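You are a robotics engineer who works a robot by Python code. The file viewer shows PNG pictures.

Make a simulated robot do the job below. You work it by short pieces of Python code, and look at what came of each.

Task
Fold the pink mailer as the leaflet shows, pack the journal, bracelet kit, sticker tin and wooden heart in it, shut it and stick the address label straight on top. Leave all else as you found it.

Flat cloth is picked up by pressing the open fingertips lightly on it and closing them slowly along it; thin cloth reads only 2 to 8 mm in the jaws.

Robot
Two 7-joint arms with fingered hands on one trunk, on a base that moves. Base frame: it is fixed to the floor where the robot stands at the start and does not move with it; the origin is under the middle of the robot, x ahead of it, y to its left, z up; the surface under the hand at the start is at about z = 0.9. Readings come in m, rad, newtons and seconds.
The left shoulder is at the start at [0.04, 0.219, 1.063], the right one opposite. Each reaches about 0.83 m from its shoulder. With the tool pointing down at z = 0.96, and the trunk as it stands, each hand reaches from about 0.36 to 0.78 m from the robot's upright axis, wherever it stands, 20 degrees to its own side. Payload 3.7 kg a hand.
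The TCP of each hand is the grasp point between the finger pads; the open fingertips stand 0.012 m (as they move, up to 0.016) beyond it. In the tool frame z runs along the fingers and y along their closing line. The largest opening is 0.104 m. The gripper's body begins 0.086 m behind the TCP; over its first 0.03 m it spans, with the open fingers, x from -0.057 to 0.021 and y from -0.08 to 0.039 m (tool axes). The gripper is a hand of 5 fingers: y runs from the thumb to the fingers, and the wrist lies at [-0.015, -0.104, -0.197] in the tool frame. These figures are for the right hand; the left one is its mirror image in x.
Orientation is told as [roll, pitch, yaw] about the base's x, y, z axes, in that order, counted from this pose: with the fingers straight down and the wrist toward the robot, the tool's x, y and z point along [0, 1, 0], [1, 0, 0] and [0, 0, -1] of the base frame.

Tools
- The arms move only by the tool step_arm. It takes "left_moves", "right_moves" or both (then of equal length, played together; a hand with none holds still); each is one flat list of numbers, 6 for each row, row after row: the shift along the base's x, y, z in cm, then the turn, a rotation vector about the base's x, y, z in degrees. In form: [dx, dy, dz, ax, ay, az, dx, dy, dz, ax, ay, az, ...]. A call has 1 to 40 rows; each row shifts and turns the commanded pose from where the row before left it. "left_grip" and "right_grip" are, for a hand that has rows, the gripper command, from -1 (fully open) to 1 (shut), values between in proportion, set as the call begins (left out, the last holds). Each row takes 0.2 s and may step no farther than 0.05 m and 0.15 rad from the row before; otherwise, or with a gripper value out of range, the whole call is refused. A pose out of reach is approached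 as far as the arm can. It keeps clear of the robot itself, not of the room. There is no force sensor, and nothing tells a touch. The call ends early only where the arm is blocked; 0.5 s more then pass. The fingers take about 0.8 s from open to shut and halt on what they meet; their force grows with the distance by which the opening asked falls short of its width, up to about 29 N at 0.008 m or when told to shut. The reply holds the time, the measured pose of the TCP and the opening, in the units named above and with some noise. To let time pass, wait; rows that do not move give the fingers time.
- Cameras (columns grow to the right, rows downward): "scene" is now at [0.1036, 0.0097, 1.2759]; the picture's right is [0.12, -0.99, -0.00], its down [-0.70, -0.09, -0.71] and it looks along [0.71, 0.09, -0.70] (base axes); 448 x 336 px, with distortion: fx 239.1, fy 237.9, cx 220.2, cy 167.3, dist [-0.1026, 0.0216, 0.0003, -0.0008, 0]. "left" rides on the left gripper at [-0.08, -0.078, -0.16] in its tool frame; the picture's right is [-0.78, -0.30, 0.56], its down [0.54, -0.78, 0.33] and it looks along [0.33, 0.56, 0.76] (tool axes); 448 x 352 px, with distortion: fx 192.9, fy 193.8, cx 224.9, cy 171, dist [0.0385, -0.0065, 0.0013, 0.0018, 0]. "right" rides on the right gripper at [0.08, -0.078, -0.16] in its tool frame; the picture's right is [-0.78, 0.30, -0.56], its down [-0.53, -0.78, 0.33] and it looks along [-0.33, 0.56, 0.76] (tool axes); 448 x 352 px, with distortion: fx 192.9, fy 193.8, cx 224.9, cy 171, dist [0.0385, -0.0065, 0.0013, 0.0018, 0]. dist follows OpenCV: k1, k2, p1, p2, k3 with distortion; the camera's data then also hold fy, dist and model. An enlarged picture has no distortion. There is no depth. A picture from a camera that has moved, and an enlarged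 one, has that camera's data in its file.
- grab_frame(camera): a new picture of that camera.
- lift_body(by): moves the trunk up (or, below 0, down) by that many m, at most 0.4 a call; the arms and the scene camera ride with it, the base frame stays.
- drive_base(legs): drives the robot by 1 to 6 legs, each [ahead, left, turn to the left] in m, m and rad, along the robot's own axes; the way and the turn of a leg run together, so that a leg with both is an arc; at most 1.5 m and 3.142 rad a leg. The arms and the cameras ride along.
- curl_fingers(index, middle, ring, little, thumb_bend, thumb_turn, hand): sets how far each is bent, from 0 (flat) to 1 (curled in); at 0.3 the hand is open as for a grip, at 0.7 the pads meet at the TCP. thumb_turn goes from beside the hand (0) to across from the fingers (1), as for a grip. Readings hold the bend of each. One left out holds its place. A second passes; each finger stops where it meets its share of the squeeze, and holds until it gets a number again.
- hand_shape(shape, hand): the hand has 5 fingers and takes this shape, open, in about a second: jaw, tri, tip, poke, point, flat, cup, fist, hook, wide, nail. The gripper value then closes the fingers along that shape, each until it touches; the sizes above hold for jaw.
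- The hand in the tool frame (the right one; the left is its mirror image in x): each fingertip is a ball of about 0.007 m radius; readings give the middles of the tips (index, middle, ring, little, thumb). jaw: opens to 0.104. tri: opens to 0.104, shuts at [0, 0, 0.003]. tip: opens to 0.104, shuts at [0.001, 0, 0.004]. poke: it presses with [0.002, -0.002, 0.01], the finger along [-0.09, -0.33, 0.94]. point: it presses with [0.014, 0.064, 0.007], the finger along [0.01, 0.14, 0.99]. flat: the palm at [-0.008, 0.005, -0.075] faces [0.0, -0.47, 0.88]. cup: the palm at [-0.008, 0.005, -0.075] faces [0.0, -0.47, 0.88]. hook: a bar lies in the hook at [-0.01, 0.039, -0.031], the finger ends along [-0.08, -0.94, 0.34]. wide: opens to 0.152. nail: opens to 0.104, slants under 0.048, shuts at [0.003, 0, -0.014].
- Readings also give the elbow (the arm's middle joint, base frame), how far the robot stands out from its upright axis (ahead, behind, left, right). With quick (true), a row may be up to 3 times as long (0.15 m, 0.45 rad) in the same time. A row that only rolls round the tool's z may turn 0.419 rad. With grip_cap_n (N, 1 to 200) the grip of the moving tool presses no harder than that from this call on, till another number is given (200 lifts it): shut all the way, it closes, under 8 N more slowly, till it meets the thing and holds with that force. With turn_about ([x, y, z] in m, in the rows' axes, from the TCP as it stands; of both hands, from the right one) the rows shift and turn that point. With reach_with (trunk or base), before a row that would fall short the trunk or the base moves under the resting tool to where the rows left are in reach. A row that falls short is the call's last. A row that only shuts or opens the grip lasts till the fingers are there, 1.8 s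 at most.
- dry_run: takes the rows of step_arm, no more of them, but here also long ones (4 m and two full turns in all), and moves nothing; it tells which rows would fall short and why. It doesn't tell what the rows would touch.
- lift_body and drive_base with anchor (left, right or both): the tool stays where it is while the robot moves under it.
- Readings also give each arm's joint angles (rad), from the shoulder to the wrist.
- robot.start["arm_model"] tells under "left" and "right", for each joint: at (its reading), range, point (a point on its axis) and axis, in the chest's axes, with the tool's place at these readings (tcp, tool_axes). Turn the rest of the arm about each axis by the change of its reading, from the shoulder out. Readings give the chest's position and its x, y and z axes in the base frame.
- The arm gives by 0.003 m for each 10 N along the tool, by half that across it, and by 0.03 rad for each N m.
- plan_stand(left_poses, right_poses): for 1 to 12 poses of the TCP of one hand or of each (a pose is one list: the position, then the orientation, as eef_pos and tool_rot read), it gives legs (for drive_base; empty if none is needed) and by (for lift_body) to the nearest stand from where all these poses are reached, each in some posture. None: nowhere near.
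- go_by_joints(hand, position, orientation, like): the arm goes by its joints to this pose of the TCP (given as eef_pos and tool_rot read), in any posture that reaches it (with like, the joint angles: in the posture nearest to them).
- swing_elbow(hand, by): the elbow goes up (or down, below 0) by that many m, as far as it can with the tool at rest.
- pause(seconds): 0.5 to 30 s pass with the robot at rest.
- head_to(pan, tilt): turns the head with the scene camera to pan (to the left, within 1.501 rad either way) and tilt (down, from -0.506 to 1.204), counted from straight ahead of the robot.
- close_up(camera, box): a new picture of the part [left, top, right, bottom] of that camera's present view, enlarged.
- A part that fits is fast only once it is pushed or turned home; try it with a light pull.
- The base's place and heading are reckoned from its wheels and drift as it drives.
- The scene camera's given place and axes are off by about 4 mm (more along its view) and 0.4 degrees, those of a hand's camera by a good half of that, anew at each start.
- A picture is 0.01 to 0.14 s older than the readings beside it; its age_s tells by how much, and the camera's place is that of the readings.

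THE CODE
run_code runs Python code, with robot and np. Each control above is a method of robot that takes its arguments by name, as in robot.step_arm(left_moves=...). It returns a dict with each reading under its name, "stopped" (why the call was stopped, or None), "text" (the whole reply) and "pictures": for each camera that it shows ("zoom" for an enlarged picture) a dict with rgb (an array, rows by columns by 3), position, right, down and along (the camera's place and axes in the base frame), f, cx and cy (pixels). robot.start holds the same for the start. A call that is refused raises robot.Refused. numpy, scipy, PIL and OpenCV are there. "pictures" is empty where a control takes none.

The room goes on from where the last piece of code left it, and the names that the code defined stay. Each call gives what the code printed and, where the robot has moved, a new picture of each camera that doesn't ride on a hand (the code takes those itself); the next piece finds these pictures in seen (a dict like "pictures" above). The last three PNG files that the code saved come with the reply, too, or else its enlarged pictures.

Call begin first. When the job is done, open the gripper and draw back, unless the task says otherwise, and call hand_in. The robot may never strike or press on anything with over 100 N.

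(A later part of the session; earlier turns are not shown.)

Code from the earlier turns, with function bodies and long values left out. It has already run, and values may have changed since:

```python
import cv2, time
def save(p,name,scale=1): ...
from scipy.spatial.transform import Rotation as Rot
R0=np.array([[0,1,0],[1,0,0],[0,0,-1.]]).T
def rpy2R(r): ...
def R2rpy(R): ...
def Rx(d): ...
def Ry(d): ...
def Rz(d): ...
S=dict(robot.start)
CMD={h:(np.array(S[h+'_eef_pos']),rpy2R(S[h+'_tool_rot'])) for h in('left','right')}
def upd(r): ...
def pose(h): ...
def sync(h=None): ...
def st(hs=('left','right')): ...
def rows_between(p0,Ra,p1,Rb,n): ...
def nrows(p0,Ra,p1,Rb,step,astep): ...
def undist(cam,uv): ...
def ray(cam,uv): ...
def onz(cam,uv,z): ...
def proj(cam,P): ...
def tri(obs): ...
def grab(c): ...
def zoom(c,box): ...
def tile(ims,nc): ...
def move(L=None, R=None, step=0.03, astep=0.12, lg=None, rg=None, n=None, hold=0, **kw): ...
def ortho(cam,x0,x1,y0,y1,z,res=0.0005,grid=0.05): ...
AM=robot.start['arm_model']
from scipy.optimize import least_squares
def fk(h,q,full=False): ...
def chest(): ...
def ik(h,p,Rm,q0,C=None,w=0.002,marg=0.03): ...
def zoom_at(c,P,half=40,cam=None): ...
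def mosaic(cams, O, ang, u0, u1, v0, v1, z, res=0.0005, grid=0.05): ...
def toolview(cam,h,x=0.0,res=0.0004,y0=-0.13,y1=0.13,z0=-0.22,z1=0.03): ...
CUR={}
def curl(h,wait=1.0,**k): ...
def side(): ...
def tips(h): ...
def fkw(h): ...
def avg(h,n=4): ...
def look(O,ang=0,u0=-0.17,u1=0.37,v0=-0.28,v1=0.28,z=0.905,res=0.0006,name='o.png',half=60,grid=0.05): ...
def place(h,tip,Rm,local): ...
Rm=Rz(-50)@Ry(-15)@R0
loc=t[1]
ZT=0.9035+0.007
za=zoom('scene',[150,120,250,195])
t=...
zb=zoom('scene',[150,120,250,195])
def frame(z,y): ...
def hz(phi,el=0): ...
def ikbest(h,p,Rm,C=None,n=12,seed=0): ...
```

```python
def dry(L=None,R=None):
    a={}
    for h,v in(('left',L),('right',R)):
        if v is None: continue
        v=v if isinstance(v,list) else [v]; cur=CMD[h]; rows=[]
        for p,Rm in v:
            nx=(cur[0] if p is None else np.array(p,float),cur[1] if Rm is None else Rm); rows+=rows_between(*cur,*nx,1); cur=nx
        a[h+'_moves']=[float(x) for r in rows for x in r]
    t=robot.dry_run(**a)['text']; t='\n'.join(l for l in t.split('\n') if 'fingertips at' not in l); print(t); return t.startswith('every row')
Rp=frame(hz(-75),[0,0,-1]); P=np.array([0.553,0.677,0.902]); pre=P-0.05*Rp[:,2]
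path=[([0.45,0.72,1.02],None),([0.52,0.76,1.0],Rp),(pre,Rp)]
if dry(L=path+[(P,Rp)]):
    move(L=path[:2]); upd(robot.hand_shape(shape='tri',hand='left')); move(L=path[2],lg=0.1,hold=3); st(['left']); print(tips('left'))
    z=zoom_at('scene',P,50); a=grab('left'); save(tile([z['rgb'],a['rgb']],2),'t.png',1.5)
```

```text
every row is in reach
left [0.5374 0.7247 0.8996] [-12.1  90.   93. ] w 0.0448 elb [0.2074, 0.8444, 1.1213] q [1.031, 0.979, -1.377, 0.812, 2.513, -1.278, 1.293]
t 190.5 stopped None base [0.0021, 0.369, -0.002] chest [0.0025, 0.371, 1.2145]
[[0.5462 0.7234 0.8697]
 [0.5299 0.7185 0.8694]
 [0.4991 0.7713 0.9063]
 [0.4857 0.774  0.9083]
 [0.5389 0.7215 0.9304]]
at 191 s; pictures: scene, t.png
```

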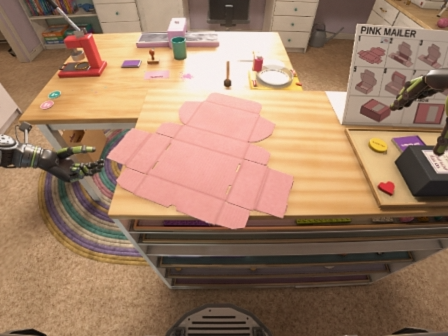

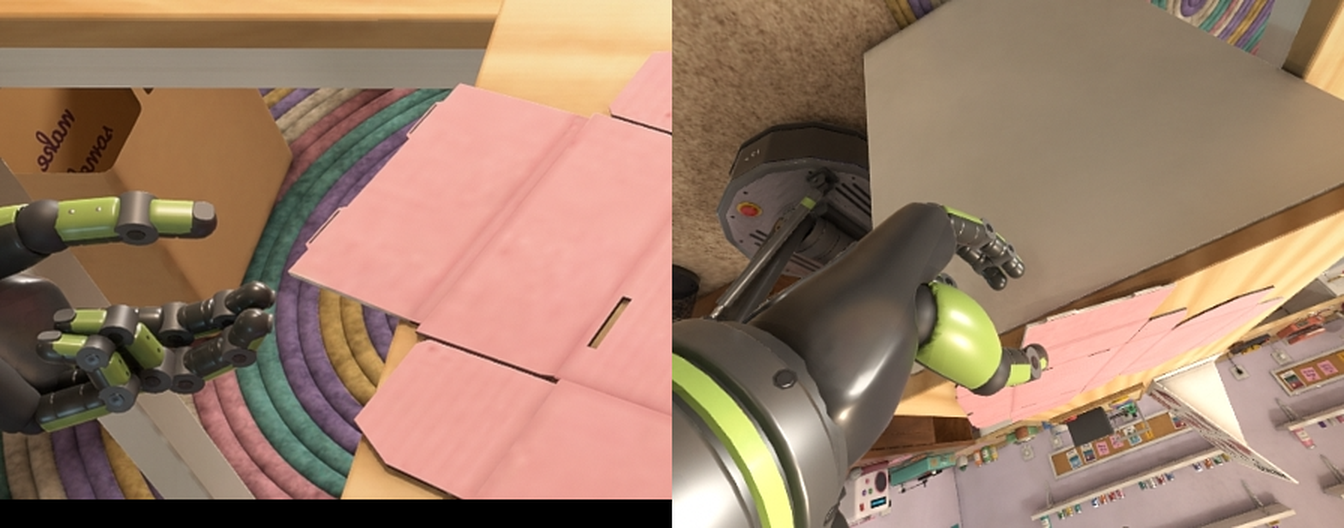

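```python
print(onz(z,np.array([[290,271],[458,85],[410,322]])/1.5,0.903))
P=np.array([0.565,0.672,0.902])
move(L=(P,Rp),step=0.015); move(L=(None,None),lg=1,hold=4,grip_cap_n=20); st(['left']); print(tips('left'))
z=zoom_at('scene',P,50); save(z,'z.png',1.5)
```

```text
[[0.5429 0.6998 0.903 ]
 [0.6663 0.6518 0.903 ]
 [0.513  0.6381 0.903 ]]
left [0.5638 0.6714 0.9024] [-16.   89.8  89.2] w 0.0 elb [0.2241, 0.83, 1.1156] q [1.052, 0.918, -1.372, 0.892, 2.463, -1.175, 1.4]
t 197.2 stopped None base [0.0021, 0.369, -0.002] chest [0.0026, 0.3708, 1.2145]
[[0.5716 0.6692 0.8967]
 [0.5556 0.6665 0.896 ]
 [0.523  0.7266 0.9084]
 [0.5095 0.7285 0.9085]
 [0.5646 0.6681 0.9085]]
at 197 s; pictures: scene, z.png
```

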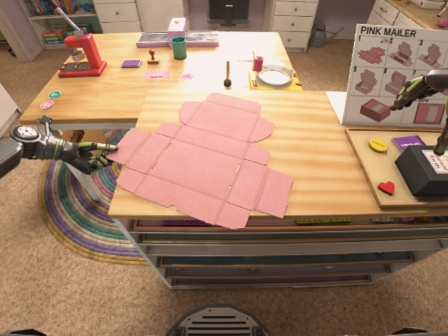

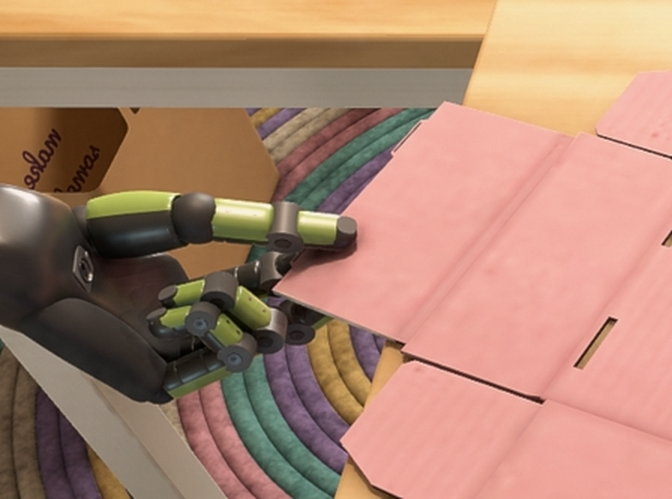

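```python
def rigid_path(h,c0,c1,dang,n=6):
    p,Rm=CMD[h]; out=[]
    for s in np.linspace(0,1,n+1)[1:]:
        Rr=Rz(dang*s); c=np.r_[np.array(c0)+s*(np.array(c1)-c0),0]
        out.append((c+Rr@(p-np.r_[c0,0]),Rr@Rm))
    return out
path=rigid_path('left',[0.507,0.434],[0.455,0.49],21.6)
if dry(L=path):
    move(L=path,step=0.008,astep=0.03); st(['left'])
    cams=look((0.455,0.49))
```

```text
every row is in reach
left [0.421  0.7321 0.9049] [  84.6   89.6 -148.9] w 0.0 elb [0.0631, 0.9065, 1.1962] q [0.651, 1.532, -1.328, 1.681, 2.815, -0.588, 1.307]
t 205.2 stopped None base [0.0021, 0.369, -0.002] chest [0.0004, 0.3722, 1.2161]
at 206 s; pictures: scene, o.png
```

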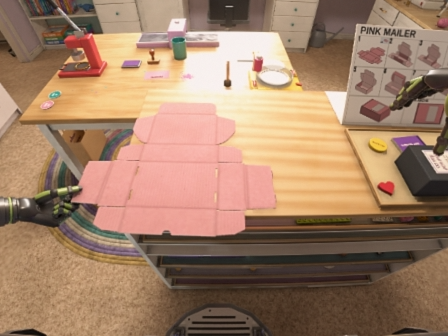

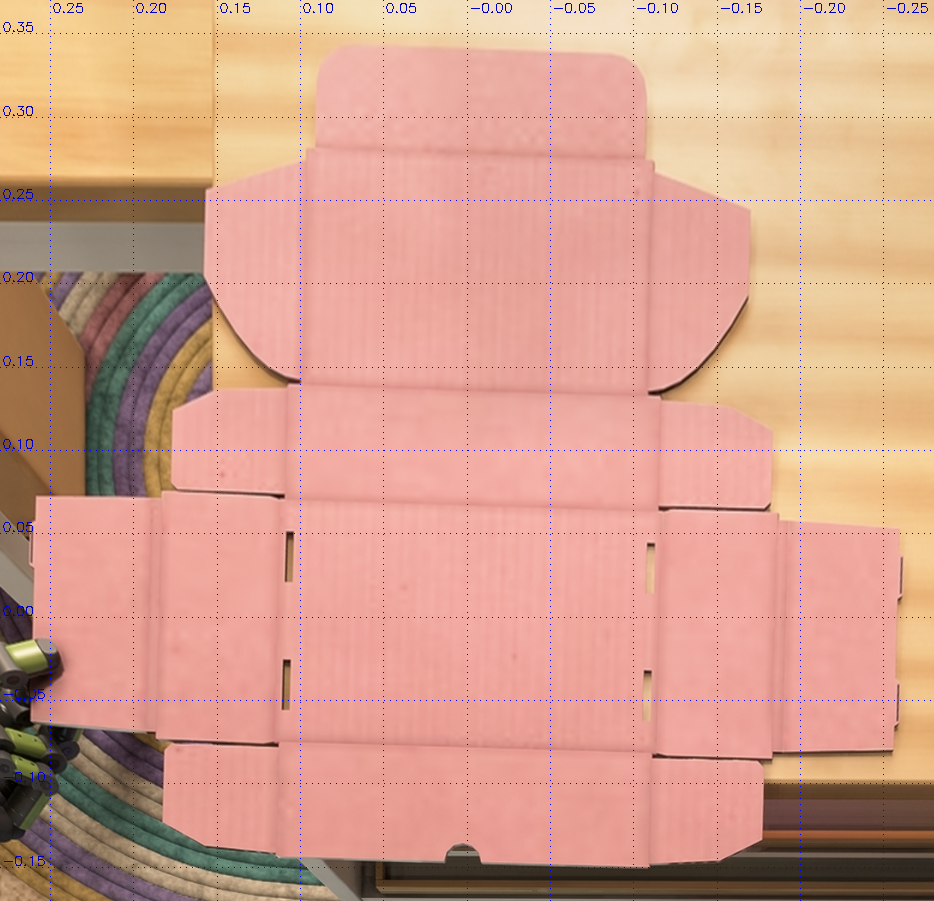

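```python
move(L=(None,None),lg=0.1,hold=4)
p,Rm=CMD['left']
move(L=[(p-0.05*Rm[:,2],None),(p-0.05*Rm[:,2]+[0,0,0.1],None)])
path=[([0.45,0.70,1.08],Rz(-60)@R0)]
if dry(L=path): move(L=path)
st(['left'])
upd(robot.drive_base(legs=[[-0.12,0.12,0]])); sync(); st()
upd(robot.head_to(pan=0,tilt=0.8))
cams=look((0.455,0.49),u0=-0.16,u1=0.16,res=0.0006)
```

```text
left hand would fall short: row 1 (row 1: joint 1, 7 at its end (1 is at the shoulder); short by 0.09 m and 2.234 rad; another posture of the arm reaches the last pose; with reach_with the robot looks for a place from which the rows are in reach)
left [0.3924 0.7723 1.0031] [  60.5   90.  -172.8] w 0.0471 elb [-0.0258, 0.8812, 1.1115] q [-0.691, 1.121, 0.691, 1.785, 2.061, -1.147, 1.953]
t 214.7 stopped None base [0.0021, 0.369, -0.002] chest [0.0, 0.3722, 1.2164]
left [0.2677 0.8981 1.0037] [166.8  89.8 -66.5] w 0.0471 elb [-0.1509, 1.0028, 1.1094] q [-0.691, 1.119, 0.689, 1.784, 2.061, -1.147, 1.95]
right [0.2755 0.1449 1.1521] [-0.1  0.   9.7] w 0.0961 elb [-0.0296, -0.0356, 1.1995] q [0.96, 1.419, -0.408, 2.119, 1.491, -1.517, 0.461]
t 216.8 stopped None base [-0.1245, 0.4966, -0.006] chest [-0.1252, 0.4968, 1.2157]
at 218 s; pictures: scene, o.png
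```

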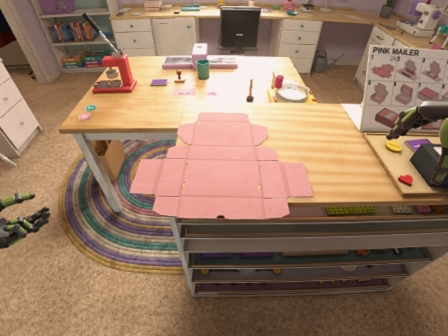

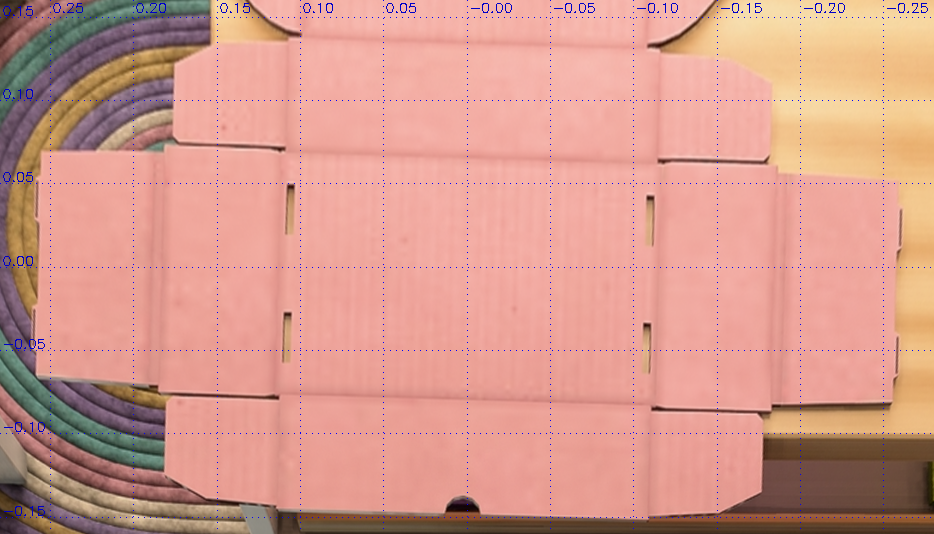

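```python
def fkW(h,q):
    c,Rc=chest(); P,Rt=fk(h,q); return c+Rc@P,Rc@Rt
def jpath(h,q1,p1=None,R1=None,n=8):
    q0=np.array(S[h+'_joint angles']); out=[]
    for s in np.linspace(0,1,n+1)[1:]:
        P,Rt=fkW(h,q0+s*(np.array(q1)-q0)); U,_,Vt=np.linalg.svd(Rt); out.append((P,U@Vt))
    if p1 is not None: out[-1]=(np.array(p1,float),R1)
    return out
# hand capsule model (right hand, tool frame, m)
FB=[0,0.1,0.3,0.5,0.7,0.8,0.9,1.0]
PIP=np.array([[67,-55],[60,-46],[45,-36],[34,-34],[24,-34],[22,-34],[21,-33],[20,-32]])/1000
DIP=np.array([[85,-36],[77,-26],[54,-12],[33,-9],[15,-9],[0,-17],[-5,-30],[-5,-40]])/1000
TIPS=np.array([CUR[b][:4] for b in FB])
def itp(b,T): return np.array([np.interp(b,FB,T[:,k]) for k in range(T.shape[1])])
def handcaps(h,tipsl,bend):
    T=np.array(tipsl,float).copy(); sg=1 if h=='right' else -1; T[:,0]*=sg; caps=[]
    mx=[0.006,-0.011,-0.028,-0.044]; off=np.array([[0,0],[0.005,-0.002],[0.002,-0.004],[-0.004,-0.010]])
    for i in range(4):
        b=bend[i]; ref=itp(b,TIPS[:,0,:])[1:]; d=T[i,1:]-ref
        m=np.r_[mx[i],np.array([0.031,-0.079])+off[i]]
        pp=np.r_[0.55*mx[i]+0.45*T[i,0],itp(b,PIP)+0.4*off[i]+0.6*d]; dp=np.r_[0.2*mx[i]+0.8*T[i,0],itp(b,DIP)+0.9*d]
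        caps+=[(m,pp,0.009,'f%d'%i),(pp,dp,0.008,'f%d'%i),(dp,T[i],0.007,'t%d'%i)]
        caps.append((m,np.array([-0.015+0.5*(mx[i]+0.018),-0.04,-0.128]),0.013,'palm'))
    tb=np.array([0.008,-0.026,-0.095]); d=T[4]-tb; L=np.linalg.norm(d); u=d/L
    n=np.array([0.3,-1,0.2]); n-=u*(n@u); n/=np.linalg.norm(n); sag=np.sqrt(max(0.106**2-L*L,0))*0.45
    j1=tb+0.45*d+n*sag*0.9; j2=tb+0.8*d+n*sag*0.65
    caps+=[(tb,tb+0.7*(j1-tb),0.015,'th'),(tb,j1,0.011,'th'),(j1,j2,0.009,'th'),(j2,T[4],0.0075,'t4')]
    caps+=[(np.array([-0.015,-0.066,-0.155]),np.array([-0.015,-0.104,-0.2]),0.04,'wrist'),(np.array([0.082,-0.082,-0.168]),np.array([0.088,-0.092,-0.182]),0.027,'cam'),(np.array([0.02,-0.08,-0.17]),np.array([0.08,-0.09,-0.18]),0.015,'cam')]
    M=np.array([sg,1,1]); return [(a*M,b*M,r,nm) for a,b,r,nm in caps]
def curcaps(h): return handcaps(h,S[h+'_fingertips'],S[h+'_bend'])
def balls(caps,p,Rm):
    P=[];Rr=[];N=[]
    for a,b,r,nm in caps:
        n=max(2,int(np.linalg.norm(b-a)/(r*0.6))+1)
        for s in np.linspace(0,1,n): P.append(a+s*(b-a));Rr.append(r);N.append(nm)
    return p+np.array(P)@Rm.T,np.array(Rr),np.array(N)
def drawhand(cam,h,im=None,ps=None):
    im=cam['rgb'].copy() if im is None else im
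    P,Rr,N=balls(curcaps(h),*(ps or pose(h))); uv=proj(cam,P); d=(P-cam['position'])@cam['along']
    m=np.zeros(im.shape[:2],np.uint8)
    for (u,v),r,dd in zip(uv,Rr,d): cv2.circle(m,(int(u),int(v)),int(round(cam['f']*r/dd)),255,-1)
    cs,_=cv2.findContours(m,cv2.RETR_LIST,cv2.CHAIN_APPROX_NONE); cv2.drawContours(im,cs,-1,(0,255,255),1); return im
tg=([0.44,0.62,1.04],Rz(-70)@R0)
q,e=ik('left',*tg,[1.5,0.7,-1.8,1.6,1.3,-0.6,0.4]); print(q,e)
pth=jpath('left',q,*tg); print(np.array([p for p,_ in pth]))
```

```text
[ 1.543   0.6575 -1.4583  1.3428  1.8775 -1.1102 -0.6035] 6.255469833959813e-05
[[0.2858 0.8612 0.9908]
 [0.307  0.8105 0.9834]
 [0.3277 0.7523 0.9833]
 [0.3452 0.6945 0.9883]
 [0.3603 0.6457 0.9952]
 [0.3777 0.6137 1.0027]
 [0.4032 0.6042 1.0146]
 [0.44   0.62   1.04  ]]
at 218 s; pictures: none, as the robot has not moved
```

```python
pth=[(CMD['left'][0]+[0,0,0.04],None)]+[(p+[0,0,0.04*(i<7)],Rm) for i,(p,Rm) in enumerate(pth)]
if dry(L=pth): move(L=pth,step=0.04,astep=0.14)
upd(robot.hand_shape(shape='jaw',hand='left')); move(L=(None,None),lg=0.5,hold=3,grip_cap_n=200)
upd(robot.hand_shape(shape='point',hand='right'))
TR=curl('right',index=0.0,wait=1.5); print(TR,S['right_bend'])
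st()
c=grab('scene'); z=zoom_at('scene',pose('left')[0]+[0,0.05,0.06],80,c); z2=zoom_at('scene',pose('right')[0]+[0,0,0.06],80,c)
save(tile([drawhand(z,'left'),drawhand(z2,'right')],2),'t.png',1.5)
```

```text
every row is in reach
[[ 0.013   0.0965 -0.0253]
 [-0.0098 -0.007  -0.0562]
 [-0.0249 -0.0095 -0.0618]
 [-0.0376 -0.01   -0.0667]
 [ 0.0177  0.0298 -0.0257]] [0.0, 1.0, 0.99, 1.0, 0.98, 0.87]
left [0.4425 0.621  1.0396] [ -0.1  -0.1 -70. ] w 0.0253 elb [0.1848, 0.8501, 1.1127] q [1.148, 0.489, -0.726, 1.347, 1.386, -1.517, -0.579]
right [0.2775 0.1451 1.1487] [0.1 0.1 9.7] w 0.0512 elb [-0.028, -0.0377, 1.2016] q [0.963, 1.419, -0.407, 2.122, 1.492, -1.522, 0.466]
t 235.5 stopped None base [-0.1245, 0.4967, -0.006] chest [-0.1218, 0.4942, 1.2149]
at 235 s; pictures: scene, t.png
```

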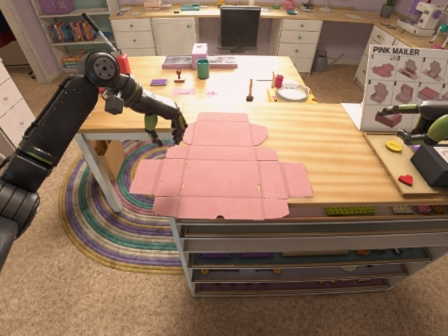

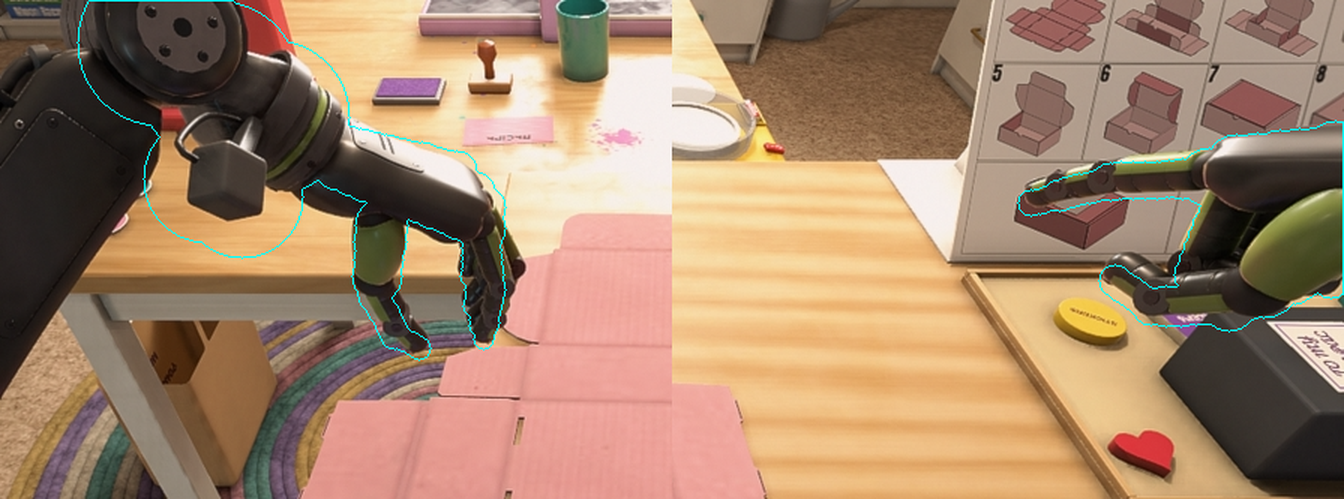

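```python
TR=curl('right',thumb_bend=1.0,thumb_turn=0.0,wait=1.5); print(TR)
IDX=np.array([0.012,0.096,-0.0245])
BC=np.array([0.448,0.4905]);BA=-1.8;ZB=0.902
def bw(u,v,z=0): return np.r_[BC,ZB]+Rz(BA)@np.array([u,v,z])
def bR(yaw,pitch=0,roll=0): return Rz(BA+yaw)@Ry(pitch)@Rx(roll)@R0
Rr=bR(45,-15)
def arcF(th,r=0.052,v=-0.035): return bw(-0.0725-r*np.cos(np.radians(th)),v,r*np.sin(np.radians(th)))
pL=[(bw(0.02,0.04,0.06),bR(-75)),(bw(0.02,0.04,0.02),None)]
pR=[place('right',bw(-0.17,-0.10,0.10),Rr,IDX),place('right',bw(-0.17,-0.06,-0.03),Rr,IDX),place('right',bw(-0.122,-0.035,-0.03),Rr,IDX)]
fold=[place('right',arcF(th),Rr,IDX) for th in range(-20,131,10)]
if dry(L=pL) and dry(R=pR+fold):
    move(L=pL); move(L=(bw(0.02,0.04,0.009),None),step=0.004); move(R=pR); st(); print(tips('right')[0])
```

```text
[[ 0.013   0.0965 -0.0253]
 [-0.0098 -0.007  -0.0562]
 [-0.0249 -0.0095 -0.0618]
 [-0.0376 -0.01   -0.0667]
 [ 0.0236  0.0356 -0.0345]]
every row is in reach
every row is in reach
  err left [ 1.3 -1.4  4.4] 0.2
  err right [ 2.4  0.2 -3.6] 0.4
left [0.4726 0.5281 0.9145] [  0.3  -0.3 -76.8] w 0.0282 elb [0.2018, 0.7658, 1.0766] q [1.07, 0.208, -0.826, 0.974, 1.286, -1.293, -0.857]
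right [0.2726 0.3917 0.8199] [  0.3 -14.8  42.9] w 0.0478 elb [0.0036, 0.04, 1.0214] q [0.372, 0.887, -1.002, 2.082, 0.428, -0.635, 0.44]
t 244.5 stopped None base [-0.1245, 0.4966, -0.006] chest [-0.12, 0.4938, 1.2156]
[0.3275 0.4602 0.8691]
at 244 s; pictures: scene
```

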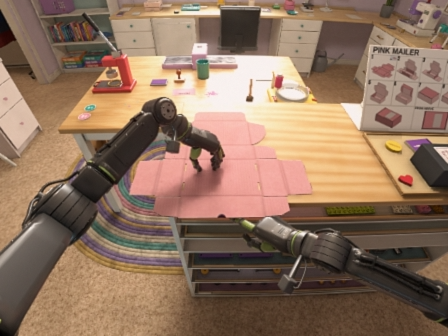

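```python
def snap(P=None,half=55,c='scene'):
    return zoom_at(c,bw(0,0,0.03) if P is None else P,half)
move(R=fold[:7],step=0.008); z1=snap(); print(tips('right')[0])
move(R=fold[7:11],step=0.008); z2=snap(); print(tips('right')[0],arcF(80))
move(R=place('right',bw(-0.17,-0.06,0.06),Rr,IDX),step=0.015); z3=snap()
upd(robot.pause(seconds=3)); z4=snap()
save(tile([z['rgb'] for z in(z1,z2,z3,z4)],2),'t.png',1.5)
```

```text
[0.3361 0.4582 0.9335]
[0.3578 0.4607 0.9468] [0.3654 0.4581 0.9532]
at 256 s; pictures: scene, t.png
```

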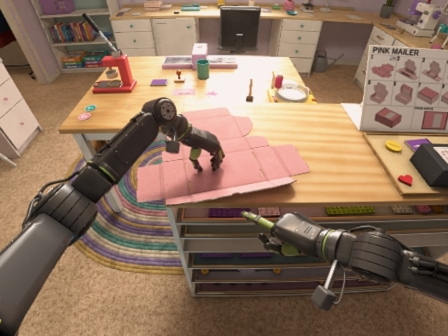

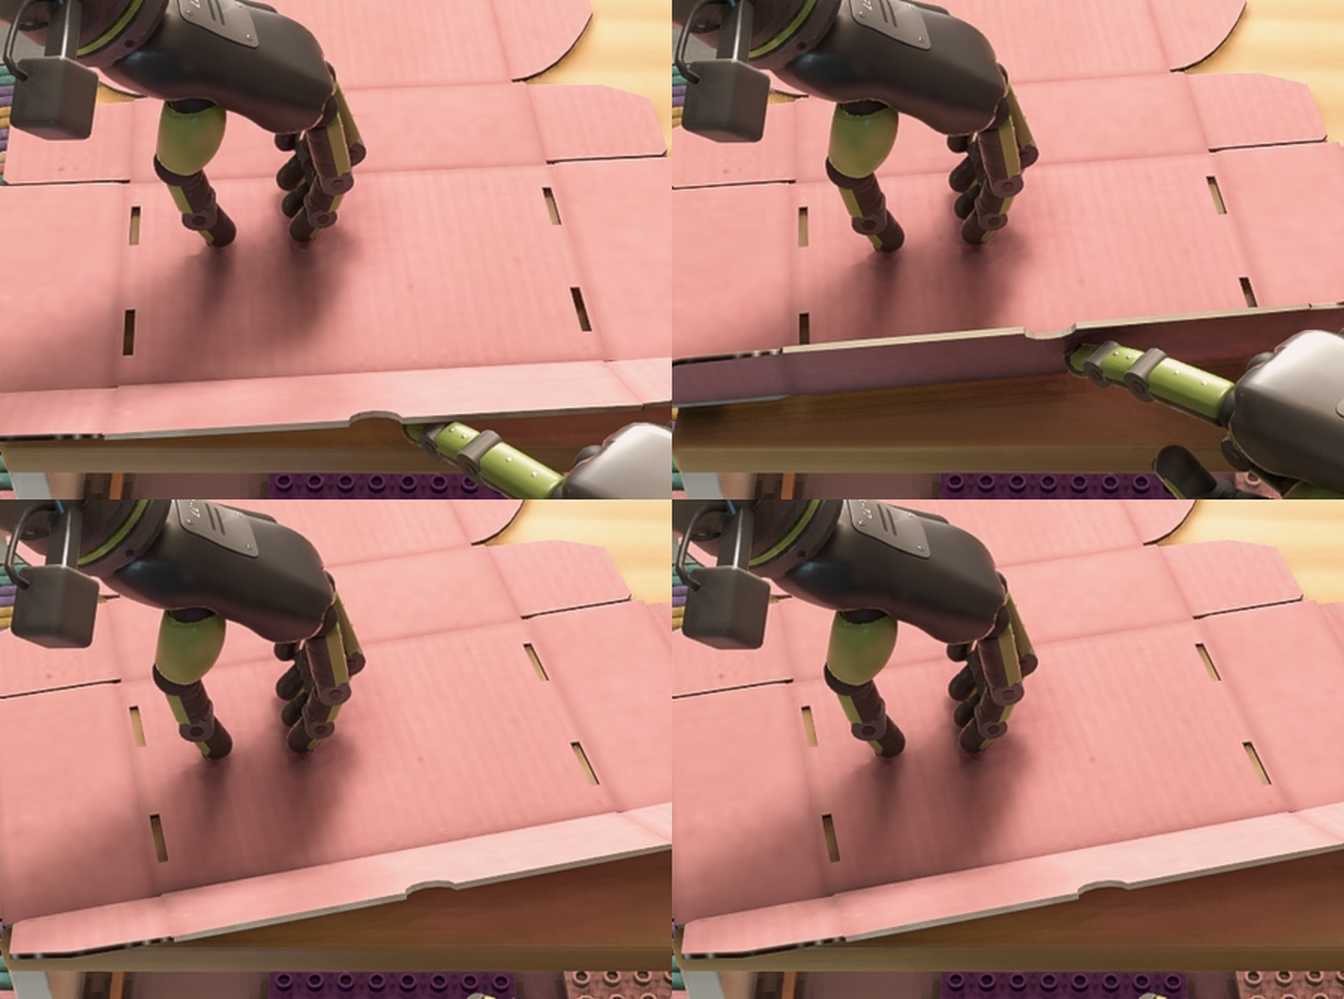

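```python
def mir(P): return [(u,-v) for u,v in P]
ear=[(0.076,0.112),(0.076,0.176),(0.080,0.180),(0.122,0.180),(0.136,0.153),(0.139,0.112)]
fear=[(-u,v) for u,v in ear]
dust=[(0.143,0.104),(0.150,0.124),(0.170,0.143),(0.201,0.163),(0.254,0.163),(0.275,0.104)]
sideP=[(-0.0735,0.115),(0.0735,0.115),(0.0735,0.184),(-0.0735,0.184)]
rimP=[(-0.069,0.184),(0.069,0.184),(0.069,0.190),(-0.069,0.190)]
innP=[(-0.069,0.190),(0.069,0.190),(0.0665,0.258),(-0.0665,0.258)]
PAN={ # name:(parent,hinge point,axis,polygon)
'base':(None,None,None,[(-0.0725,-0.115),(-0.0725,0.115),(0.0725,0.115),(0.0725,-0.115)]),
'F':('base',(-0.0725,0),(0,1),[(-0.0725,-0.112),(-0.0725,0.112),(-0.141,0.112),(-0.141,-0.112)]),
'B':('base',(0.0725,0),(0,-1),[(0.0725,-0.112),(0.0725,0.112),(0.141,0.112),(0.141,-0.112)]),
'lid':('B',(0.141,0),(0,-1),[(0.141,-0.104),(0.141,0.104),(0.282,0.104),(0.282,-0.104)]),
'tuck':('lid',(0.282,0),(0,-1),[(0.282,-0.099),(0.282,0.099),(0.325,0.099),(0.339,0.092),(0.344,0.078),(0.344,-0.078),(0.339,-0.092),(0.325,-0.099)]),
'dL':('lid',(0,0.104),(1,0),dust),'dR':('lid',(0,-0.104),(-1,0),mir(dust)),
'eFL':('F',(0,0.112),(1,0),fear),'eFR':('F',(0,-0.112),(-1,0),mir(fear)),
'eBL':('B',(0,0.112),(1,0),ear),'eBR':('B',(0,-0.112),(-1,0),mir(ear)),
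'sL':('base',(0,0.115),(1,0),sideP),'sR':('base',(0,-0.115),(-1,0),mir(sideP)),
'rL':('sL',(0,0.184),(1,0),rimP),'rR':('sR',(0,-0.184),(-1,0),mir(rimP)),
'iL':('rL',(0,0.190),(1,0),innP),'iR':('rR',(0,-0.190),(-1,0),mir(innP))}
M={k:0.0 for k in PAN if k!='base'}; M.update(x=0.448,y=0.4905,yaw=-1.8,z=0.903,tp=0.0,tr=0.0)
def xf(m,n):
    par,hp,ax,_=PAN[n]
    if par is None: return Rz(m['yaw'])@Ry(m['tp'])@Rx(m['tr']),np.array([m['x'],m['y'],m['z']])
    Rp_,tp=xf(m,par); Rl=Rot.from_rotvec(np.r_[ax,0]*np.radians(m[n])).as_matrix(); h=np.r_[hp,0]
    return Rp_@Rl,tp+Rp_@(h-Rl@h)
def pw(m,n,u,v,w=0):
    Rm,t=xf(m,n); return Rm@np.array([u,v,w])+t
def drawM(cam,m,im=None,names=None,sc=1.5):
    im=cv2.resize(cam['rgb'] if im is None else im,None,fx=sc,fy=sc,interpolation=cv2.INTER_CUBIC)
    polys=[(n,PAN[n][3]) for n in (names or PAN)]+[('base',[(a*0.023,b*0.1055),(a*0.053,b*0.1055),(a*0.053,b*0.110),(a*0.023,b*0.110)]) for a in(1,-1) for b in(1,-1)]
    for n,pl in polys:
        Rm,t=xf(m,n); pl=np.array(pl); pl=np.r_[pl,pl[:1]]
        for a,b in zip(pl[:-1],pl[1:]):
            k=max(2,int(np.linalg.norm(b-a)/0.004)); P=np.c_[np.linspace(a,b,k),np.zeros(k)]@Rm.T+t
            P=P[(P-cam['position'])@cam['along']>0.03]
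            if len(P)==0: continue
            for u,v in (proj(cam,P)+0.5)*sc-0.5:
                if 0<=u<im.shape[1]-1 and 0<=v<im.shape[0]-1: im[int(round(v)),int(round(u))]=(0,60,255); im[int(round(v)),int(round(u))+1 if u<im.shape[1]-2 else int(u)]=(0,255,255)
    return im
def fitM(obs,keys,m=None):
    m=dict(m or M)
    sc=np.array([0.001 if k in'xyz' else 1 for k in keys])
    def f(x):
        mm=dict(m); mm.update({k:m[k]+x[i]*sc[i] for i,k in enumerate(keys)})
        return np.concatenate([(proj(c,pw(mm,n,*uv))[0]-px)/c['f']*np.linalg.norm(pw(mm,n,*uv)-c['position'])*1000 for c,px,n,uv in obs])
    s=least_squares(f,np.zeros(len(keys)))
    m.update({k:m[k]+s.x[i]*sc[i] for i,k in enumerate(keys)}); print({k:round(float(m[k]),4) for k in keys},'res mm',s.fun.round(1)); return m
def px(x,y,i=0,j=0,sc=1.5,H=333): return (np.array([x,y])+0.5)/sc-0.5-[448*j,H*i]
obs=[(z4,px(808,707,1,1),'base',(0.053,0.108)),(z4,px(832,862,1,1),'base',(-0.053,0.108)),(z4,px(1200,644,1,1),'base',(0.053,-0.108)),(z4,px(1267,784,1,1),'base',(-0.053,-0.108)),(z4,px(846,938,1,1),'F',(-0.141,0.112)),(z4,px(1127,883,1,1),'F',(-0.141,-0.012))]
M=fitM(obs,['x','y','yaw','F'])
save(drawM(z4,M),'z.png')
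```

```text
{'x': 0.4795, 'y': 0.4808, 'yaw': 12.8094, 'F': 36.4058} res mm [-0.7  0.1  1.7 -0.5 -0.4  0.2 -0.1  0.1 -1.3 -0.3  0.7  0.4]
at 256 s; pictures: z.png
```

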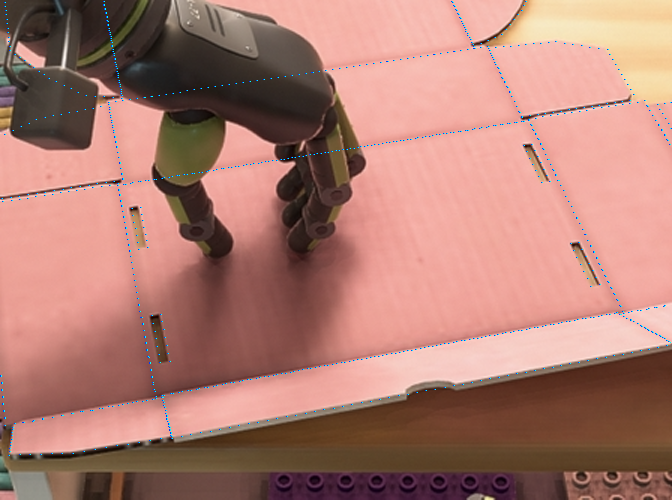

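```python
def setB():
    global BC,BA; BC=np.array([M['x'],M['y']]);BA=M['yaw']
setB()
move(L=(CMD['left'][0]+[0,0,0.025],None),lg=-1,hold=3)
move(L=(bw(-0.012,-0.005,0.03),bR(-88)),step=0.02)
move(L=(bw(-0.012,-0.005,0.005),None),step=0.004)
Rr=bR(35,-12)
def arcF(th,r=0.05,v=-0.02): return bw(-0.0725-r*np.cos(np.radians(th)),v,r*np.sin(np.radians(th)))
pR=[place('right',bw(-0.17,-0.05,0.02),Rr,IDX),place('right',arcF(20),Rr,IDX)]
fold=[place('right',arcF(th),Rr,IDX) for th in range(30,141,10)]
if dry(R=pR+fold):
    move(R=pR,step=0.015); z1=snap(); move(R=fold[:5],step=0.008); z2=snap(); print(tips('right')[0]-arcF(70))
    move(R=fold[5:8],step=0.008); z3=snap(); print(tips('right')[0]-arcF(100)); st()
    save(tile([drawM(z,M) for z in(z1,z2,z3)],2),'t.png')
```

```text
err left [ 1.1 -1.2  5.6] 1.1
every row is in reach
  err right [ 3.4  0.7 -3.1] 0.3
  err right [ 1.   0.4 -5.2] 0.6
[-0.0014 -0.0013 -0.0117]
[ 0.0098 -0.0013  0.008 ]
left [0.4737 0.4709 0.913 ] [  0.6  -1.3 -74.7] w 0.0919 elb [0.2045, 0.7297, 1.0809] q [1.089, 0.099, -0.869, 0.918, 1.241, -1.21, -0.773]
right [0.3737 0.3735 0.9056] [ -0.2 -12.5  48.2] w 0.0538 elb [0.0845, 0.0449, 1.0724] q [0.819, 0.859, -1.049, 1.864, 1.073, -0.756, 0.031]
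t 267.1 stopped None base [-0.1245, 0.4967, -0.006] chest [-0.1219, 0.4941, 1.2156]
at 267 s; pictures: scene, t.png
```

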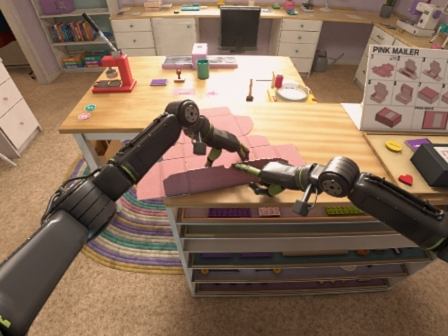

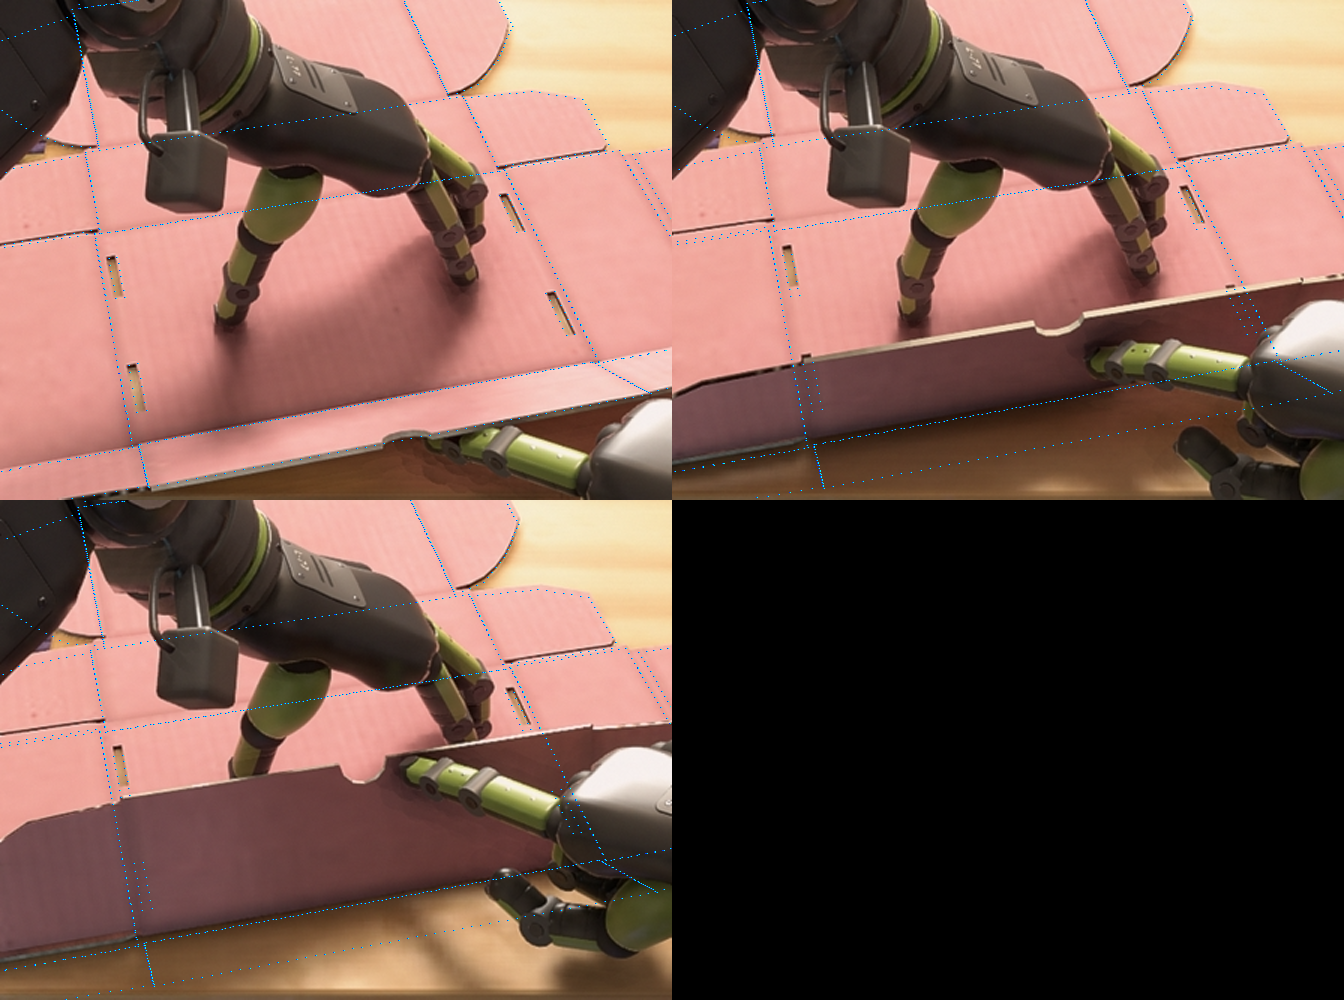

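```python
obs=[(z3,px(117,747,1,0),'base',(0.053,0.108)),(z3,px(510,689,1,0),'base',(0.053,-0.108)),(z3,px(119,800,1,0),'F',(-0.141,0.112)),(z3,px(593,726,1,0),'F',(-0.141,-0.112))]
M['F']=110; m1=fitM(obs,['x','y','yaw','F'])
print(S['right_fingertips'][0],S['right_bend'])
move(R=fold[6:1:-1]+[place('right',bw(-0.17,-0.05,0.06),Rr,IDX)],step=0.015); upd(robot.pause(seconds=2))
z4=snap(); m1['F']=85; save(drawM(z4,m1,sc=2),'z.png')
```

```text
{'x': 0.4834, 'y': 0.4815, 'yaw': 11.9219, 'F': 113.2562} res mm [ 0.2  0.2 -0.3  0.  -0.1 -0.3  0.2  0.1]
[0.005, 0.1019, -0.0323] [0.0, 1.0, 0.99, 1.0, 1.0, 0.81]
at 274 s; pictures: scene, z.png
```

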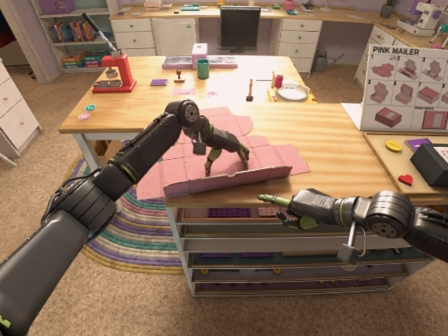

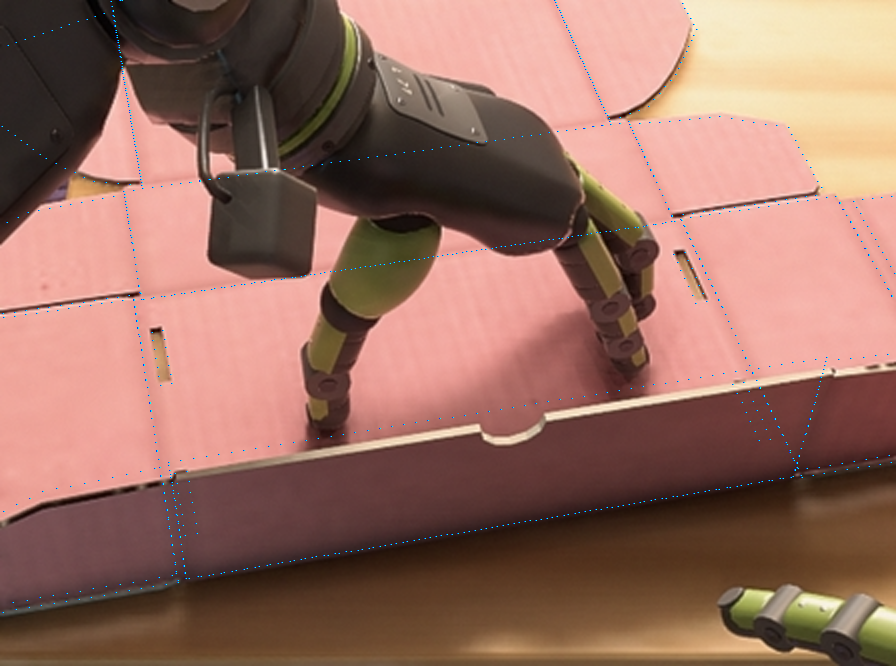

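```python
obs=[(z4,px(155,328,sc=2),'base',(0.053,0.108)),(z4,px(680,251,sc=2),'base',(0.053,-0.108)),(z4,px(174,475,sc=2),'F',(-0.141,0.112)),(z4,px(833,371,sc=2),'F',(-0.141,-0.112))]
M['F']=80; M=fitM(obs,['x','y','yaw','F']); setB()
Rr=bR(10,-5)
fold=[place('right',arcF(th,0.046,-0.015),Rr,IDX) for th in (60,75,90,100,108,114)]
if dry(R=[place('right',bw(-0.15,-0.03,0.06),Rr,IDX)]+fold):
    move(R=place('right',bw(-0.15,-0.03,0.06),Rr,IDX)); move(R=fold,step=0.008); z3=snap(); print(tips('right')[0]-arcF(114,0.046,-0.015),S['right_fingertips'][0])
    m1=dict(M,F=124); save(drawM(z3,m1,sc=2),'z.png')
```

```text
{'x': 0.4849, 'y': 0.4812, 'yaw': 11.9149, 'F': 79.1692} res mm [ 0.8  0.1 -0.3 -0.1 -0.7  0.4  0.1 -0.3]
every row is in reach
[ 0.0042 -0.0047  0.002 ] [0.0085, 0.0977, -0.0253]
at 282 s; pictures: scene, z.png
```

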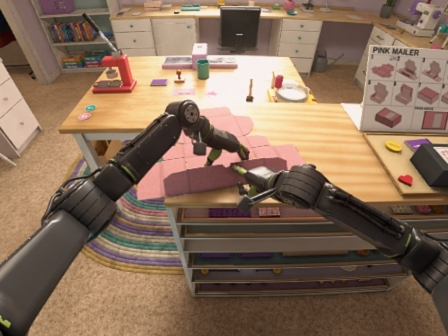

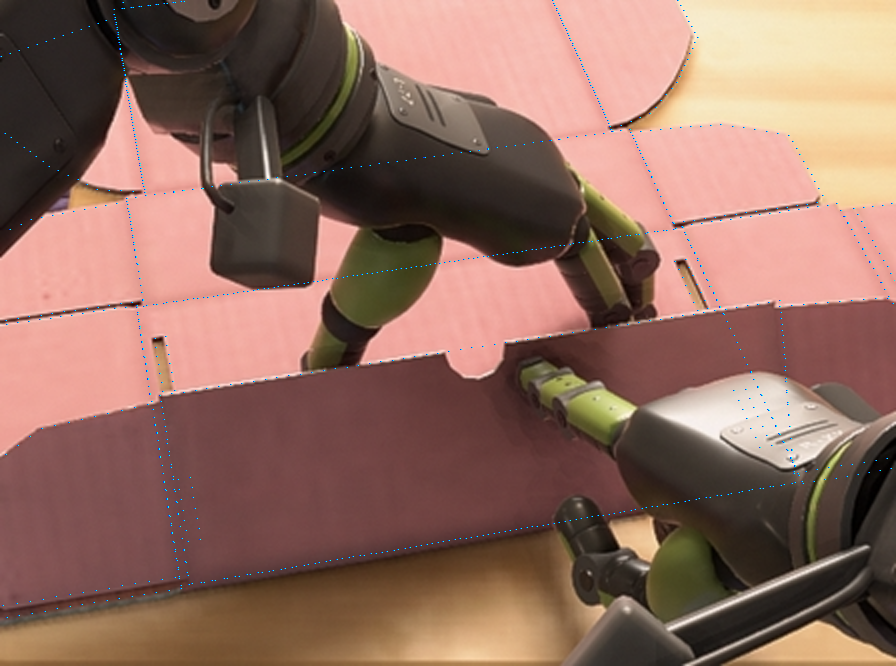

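```python
move(R=fold[3::-1]+[place('right',bw(-0.16,-0.10,0.10),Rr,IDX)],step=0.015); upd(robot.pause(seconds=2))
z4=snap(); m1=dict(M,F=90); save(drawM(z4,m1,sc=2),'z.png')
```

```text
at 289 s; pictures: scene, z.png
```

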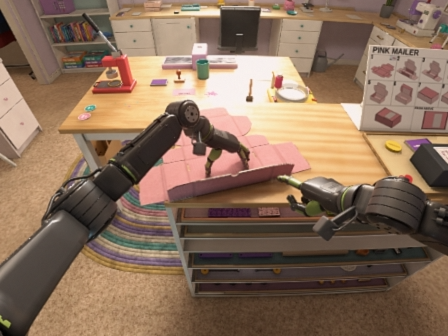

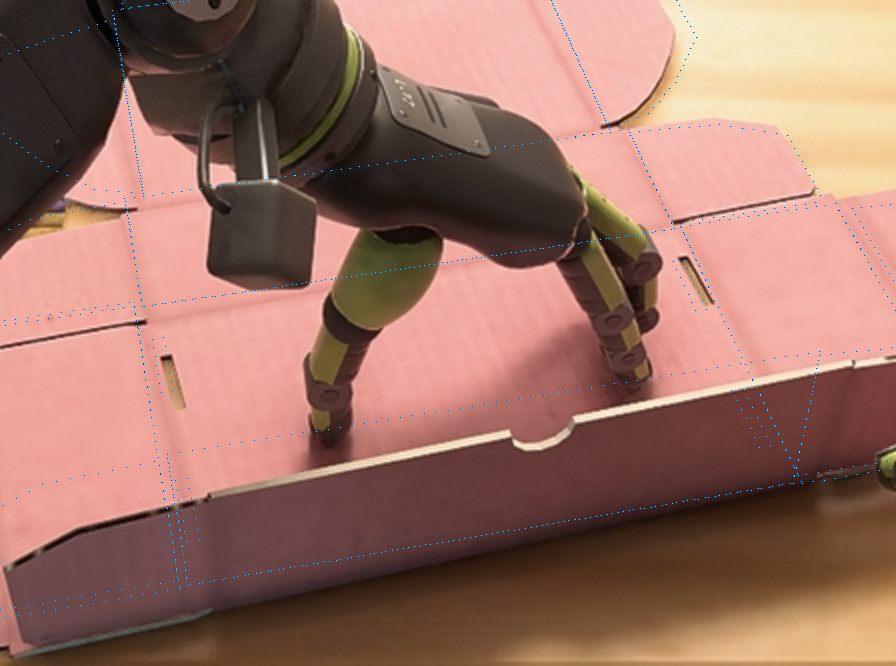

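```python
obs=[(z4,px(167,356,sc=2),'base',(0.053,0.108)),(z4,px(684,257,sc=2),'base',(0.053,-0.108)),(z4,px(208,496,sc=2),'F',(-0.141,0.112)),(z4,px(853,363,sc=2),'F',(-0.141,-0.112))]
M=fitM(obs,['x','y','yaw','F']); setB(); st(['left']); print(tips('left'))
a=grab('left'); b=grab('right')
save(tile([drawM(a,M),drawM(b,M)],2),'t.png')
```

```text
{'x': 0.4814, 'y': 0.4747, 'yaw': 15.165, 'F': 82.3564} res mm [ 0.1 -0.  -0.3  0.1 -0.4 -0.1  0.6 -0.1]
left [0.4714 0.4701 0.912 ] [  0.5  -1.3 -75.5] w 0.0914 elb [0.2036, 0.7299, 1.0859] q [1.089, 0.098, -0.869, 0.911, 1.248, -1.215, -0.789]
t 288.7 stopped None base [-0.1245, 0.4967, -0.006] chest [-0.122, 0.4928, 1.2161]
[[0.4806 0.4114 0.9104]
 [0.4974 0.4156 0.9094]
 [0.5129 0.4201 0.913 ]
 [0.526  0.4272 0.9326]
 [0.4574 0.5242 0.9097]]
at 291 s; pictures: t.png
```

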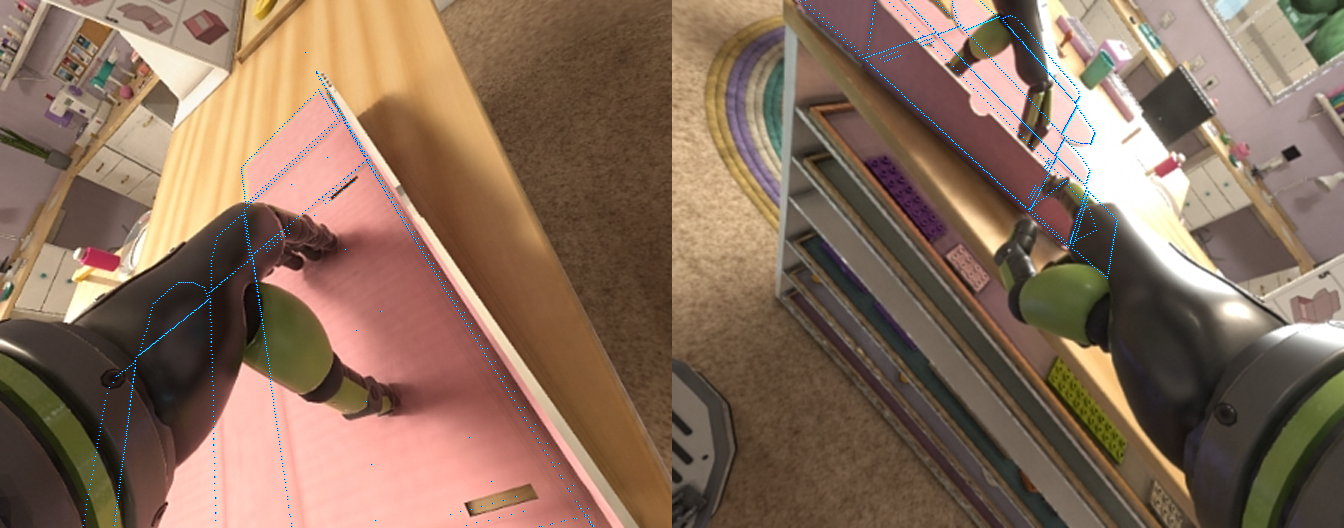

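```python
move(L=(CMD['left'][0]+[0,0,0.02],None),lg=-1,hold=5)
move(L=(bw(0.004,0.0,0.025),bR(-90)),step=0.02)
move(L=(bw(0.004,0.0,0.004),None),step=0.004); print(S['left_grip_width'])
Rr=bR(5,5)
fold=[place('right',arcF(th,0.044,-0.0),Rr,IDX) for th in (60,75,90,100,110,118,125)]
if dry(R=[place('right',bw(-0.15,-0.01,0.06),Rr,IDX)]+fold):
    move(R=place('right',bw(-0.15,-0.01,0.06),Rr,IDX)); z1=snap(); move(R=fold,step=0.008); z2=snap(); print(tips('right')[0]-arcF(125,0.044,0),S['right_fingertips'][0])
    upd(robot.pause(seconds=5)); z3=snap()
    move(R=fold[5:2:-1],step=0.008); z5=snap()
    move(R=fold[2::-1],step=0.008); z6=snap()
    upd(robot.pause(seconds=5)); z4=snap()
    save(tile([drawM(z,dict(M,F=f),sc=1.2) for z,f in((z1,82),(z2,136),(z3,136),(z5,110),(z6,90),(z4,90))],3),'t.png')
```

```text
err left [ 1.6 -2.9  5.8] 1.2
0.1005
every row is in reach
  err right [ 4.7 -0.2  3. ] 1.4
[0.004  0.0003 0.0046] [0.0125, 0.096, -0.0237]
at 315 s; pictures: scene, t.png
```

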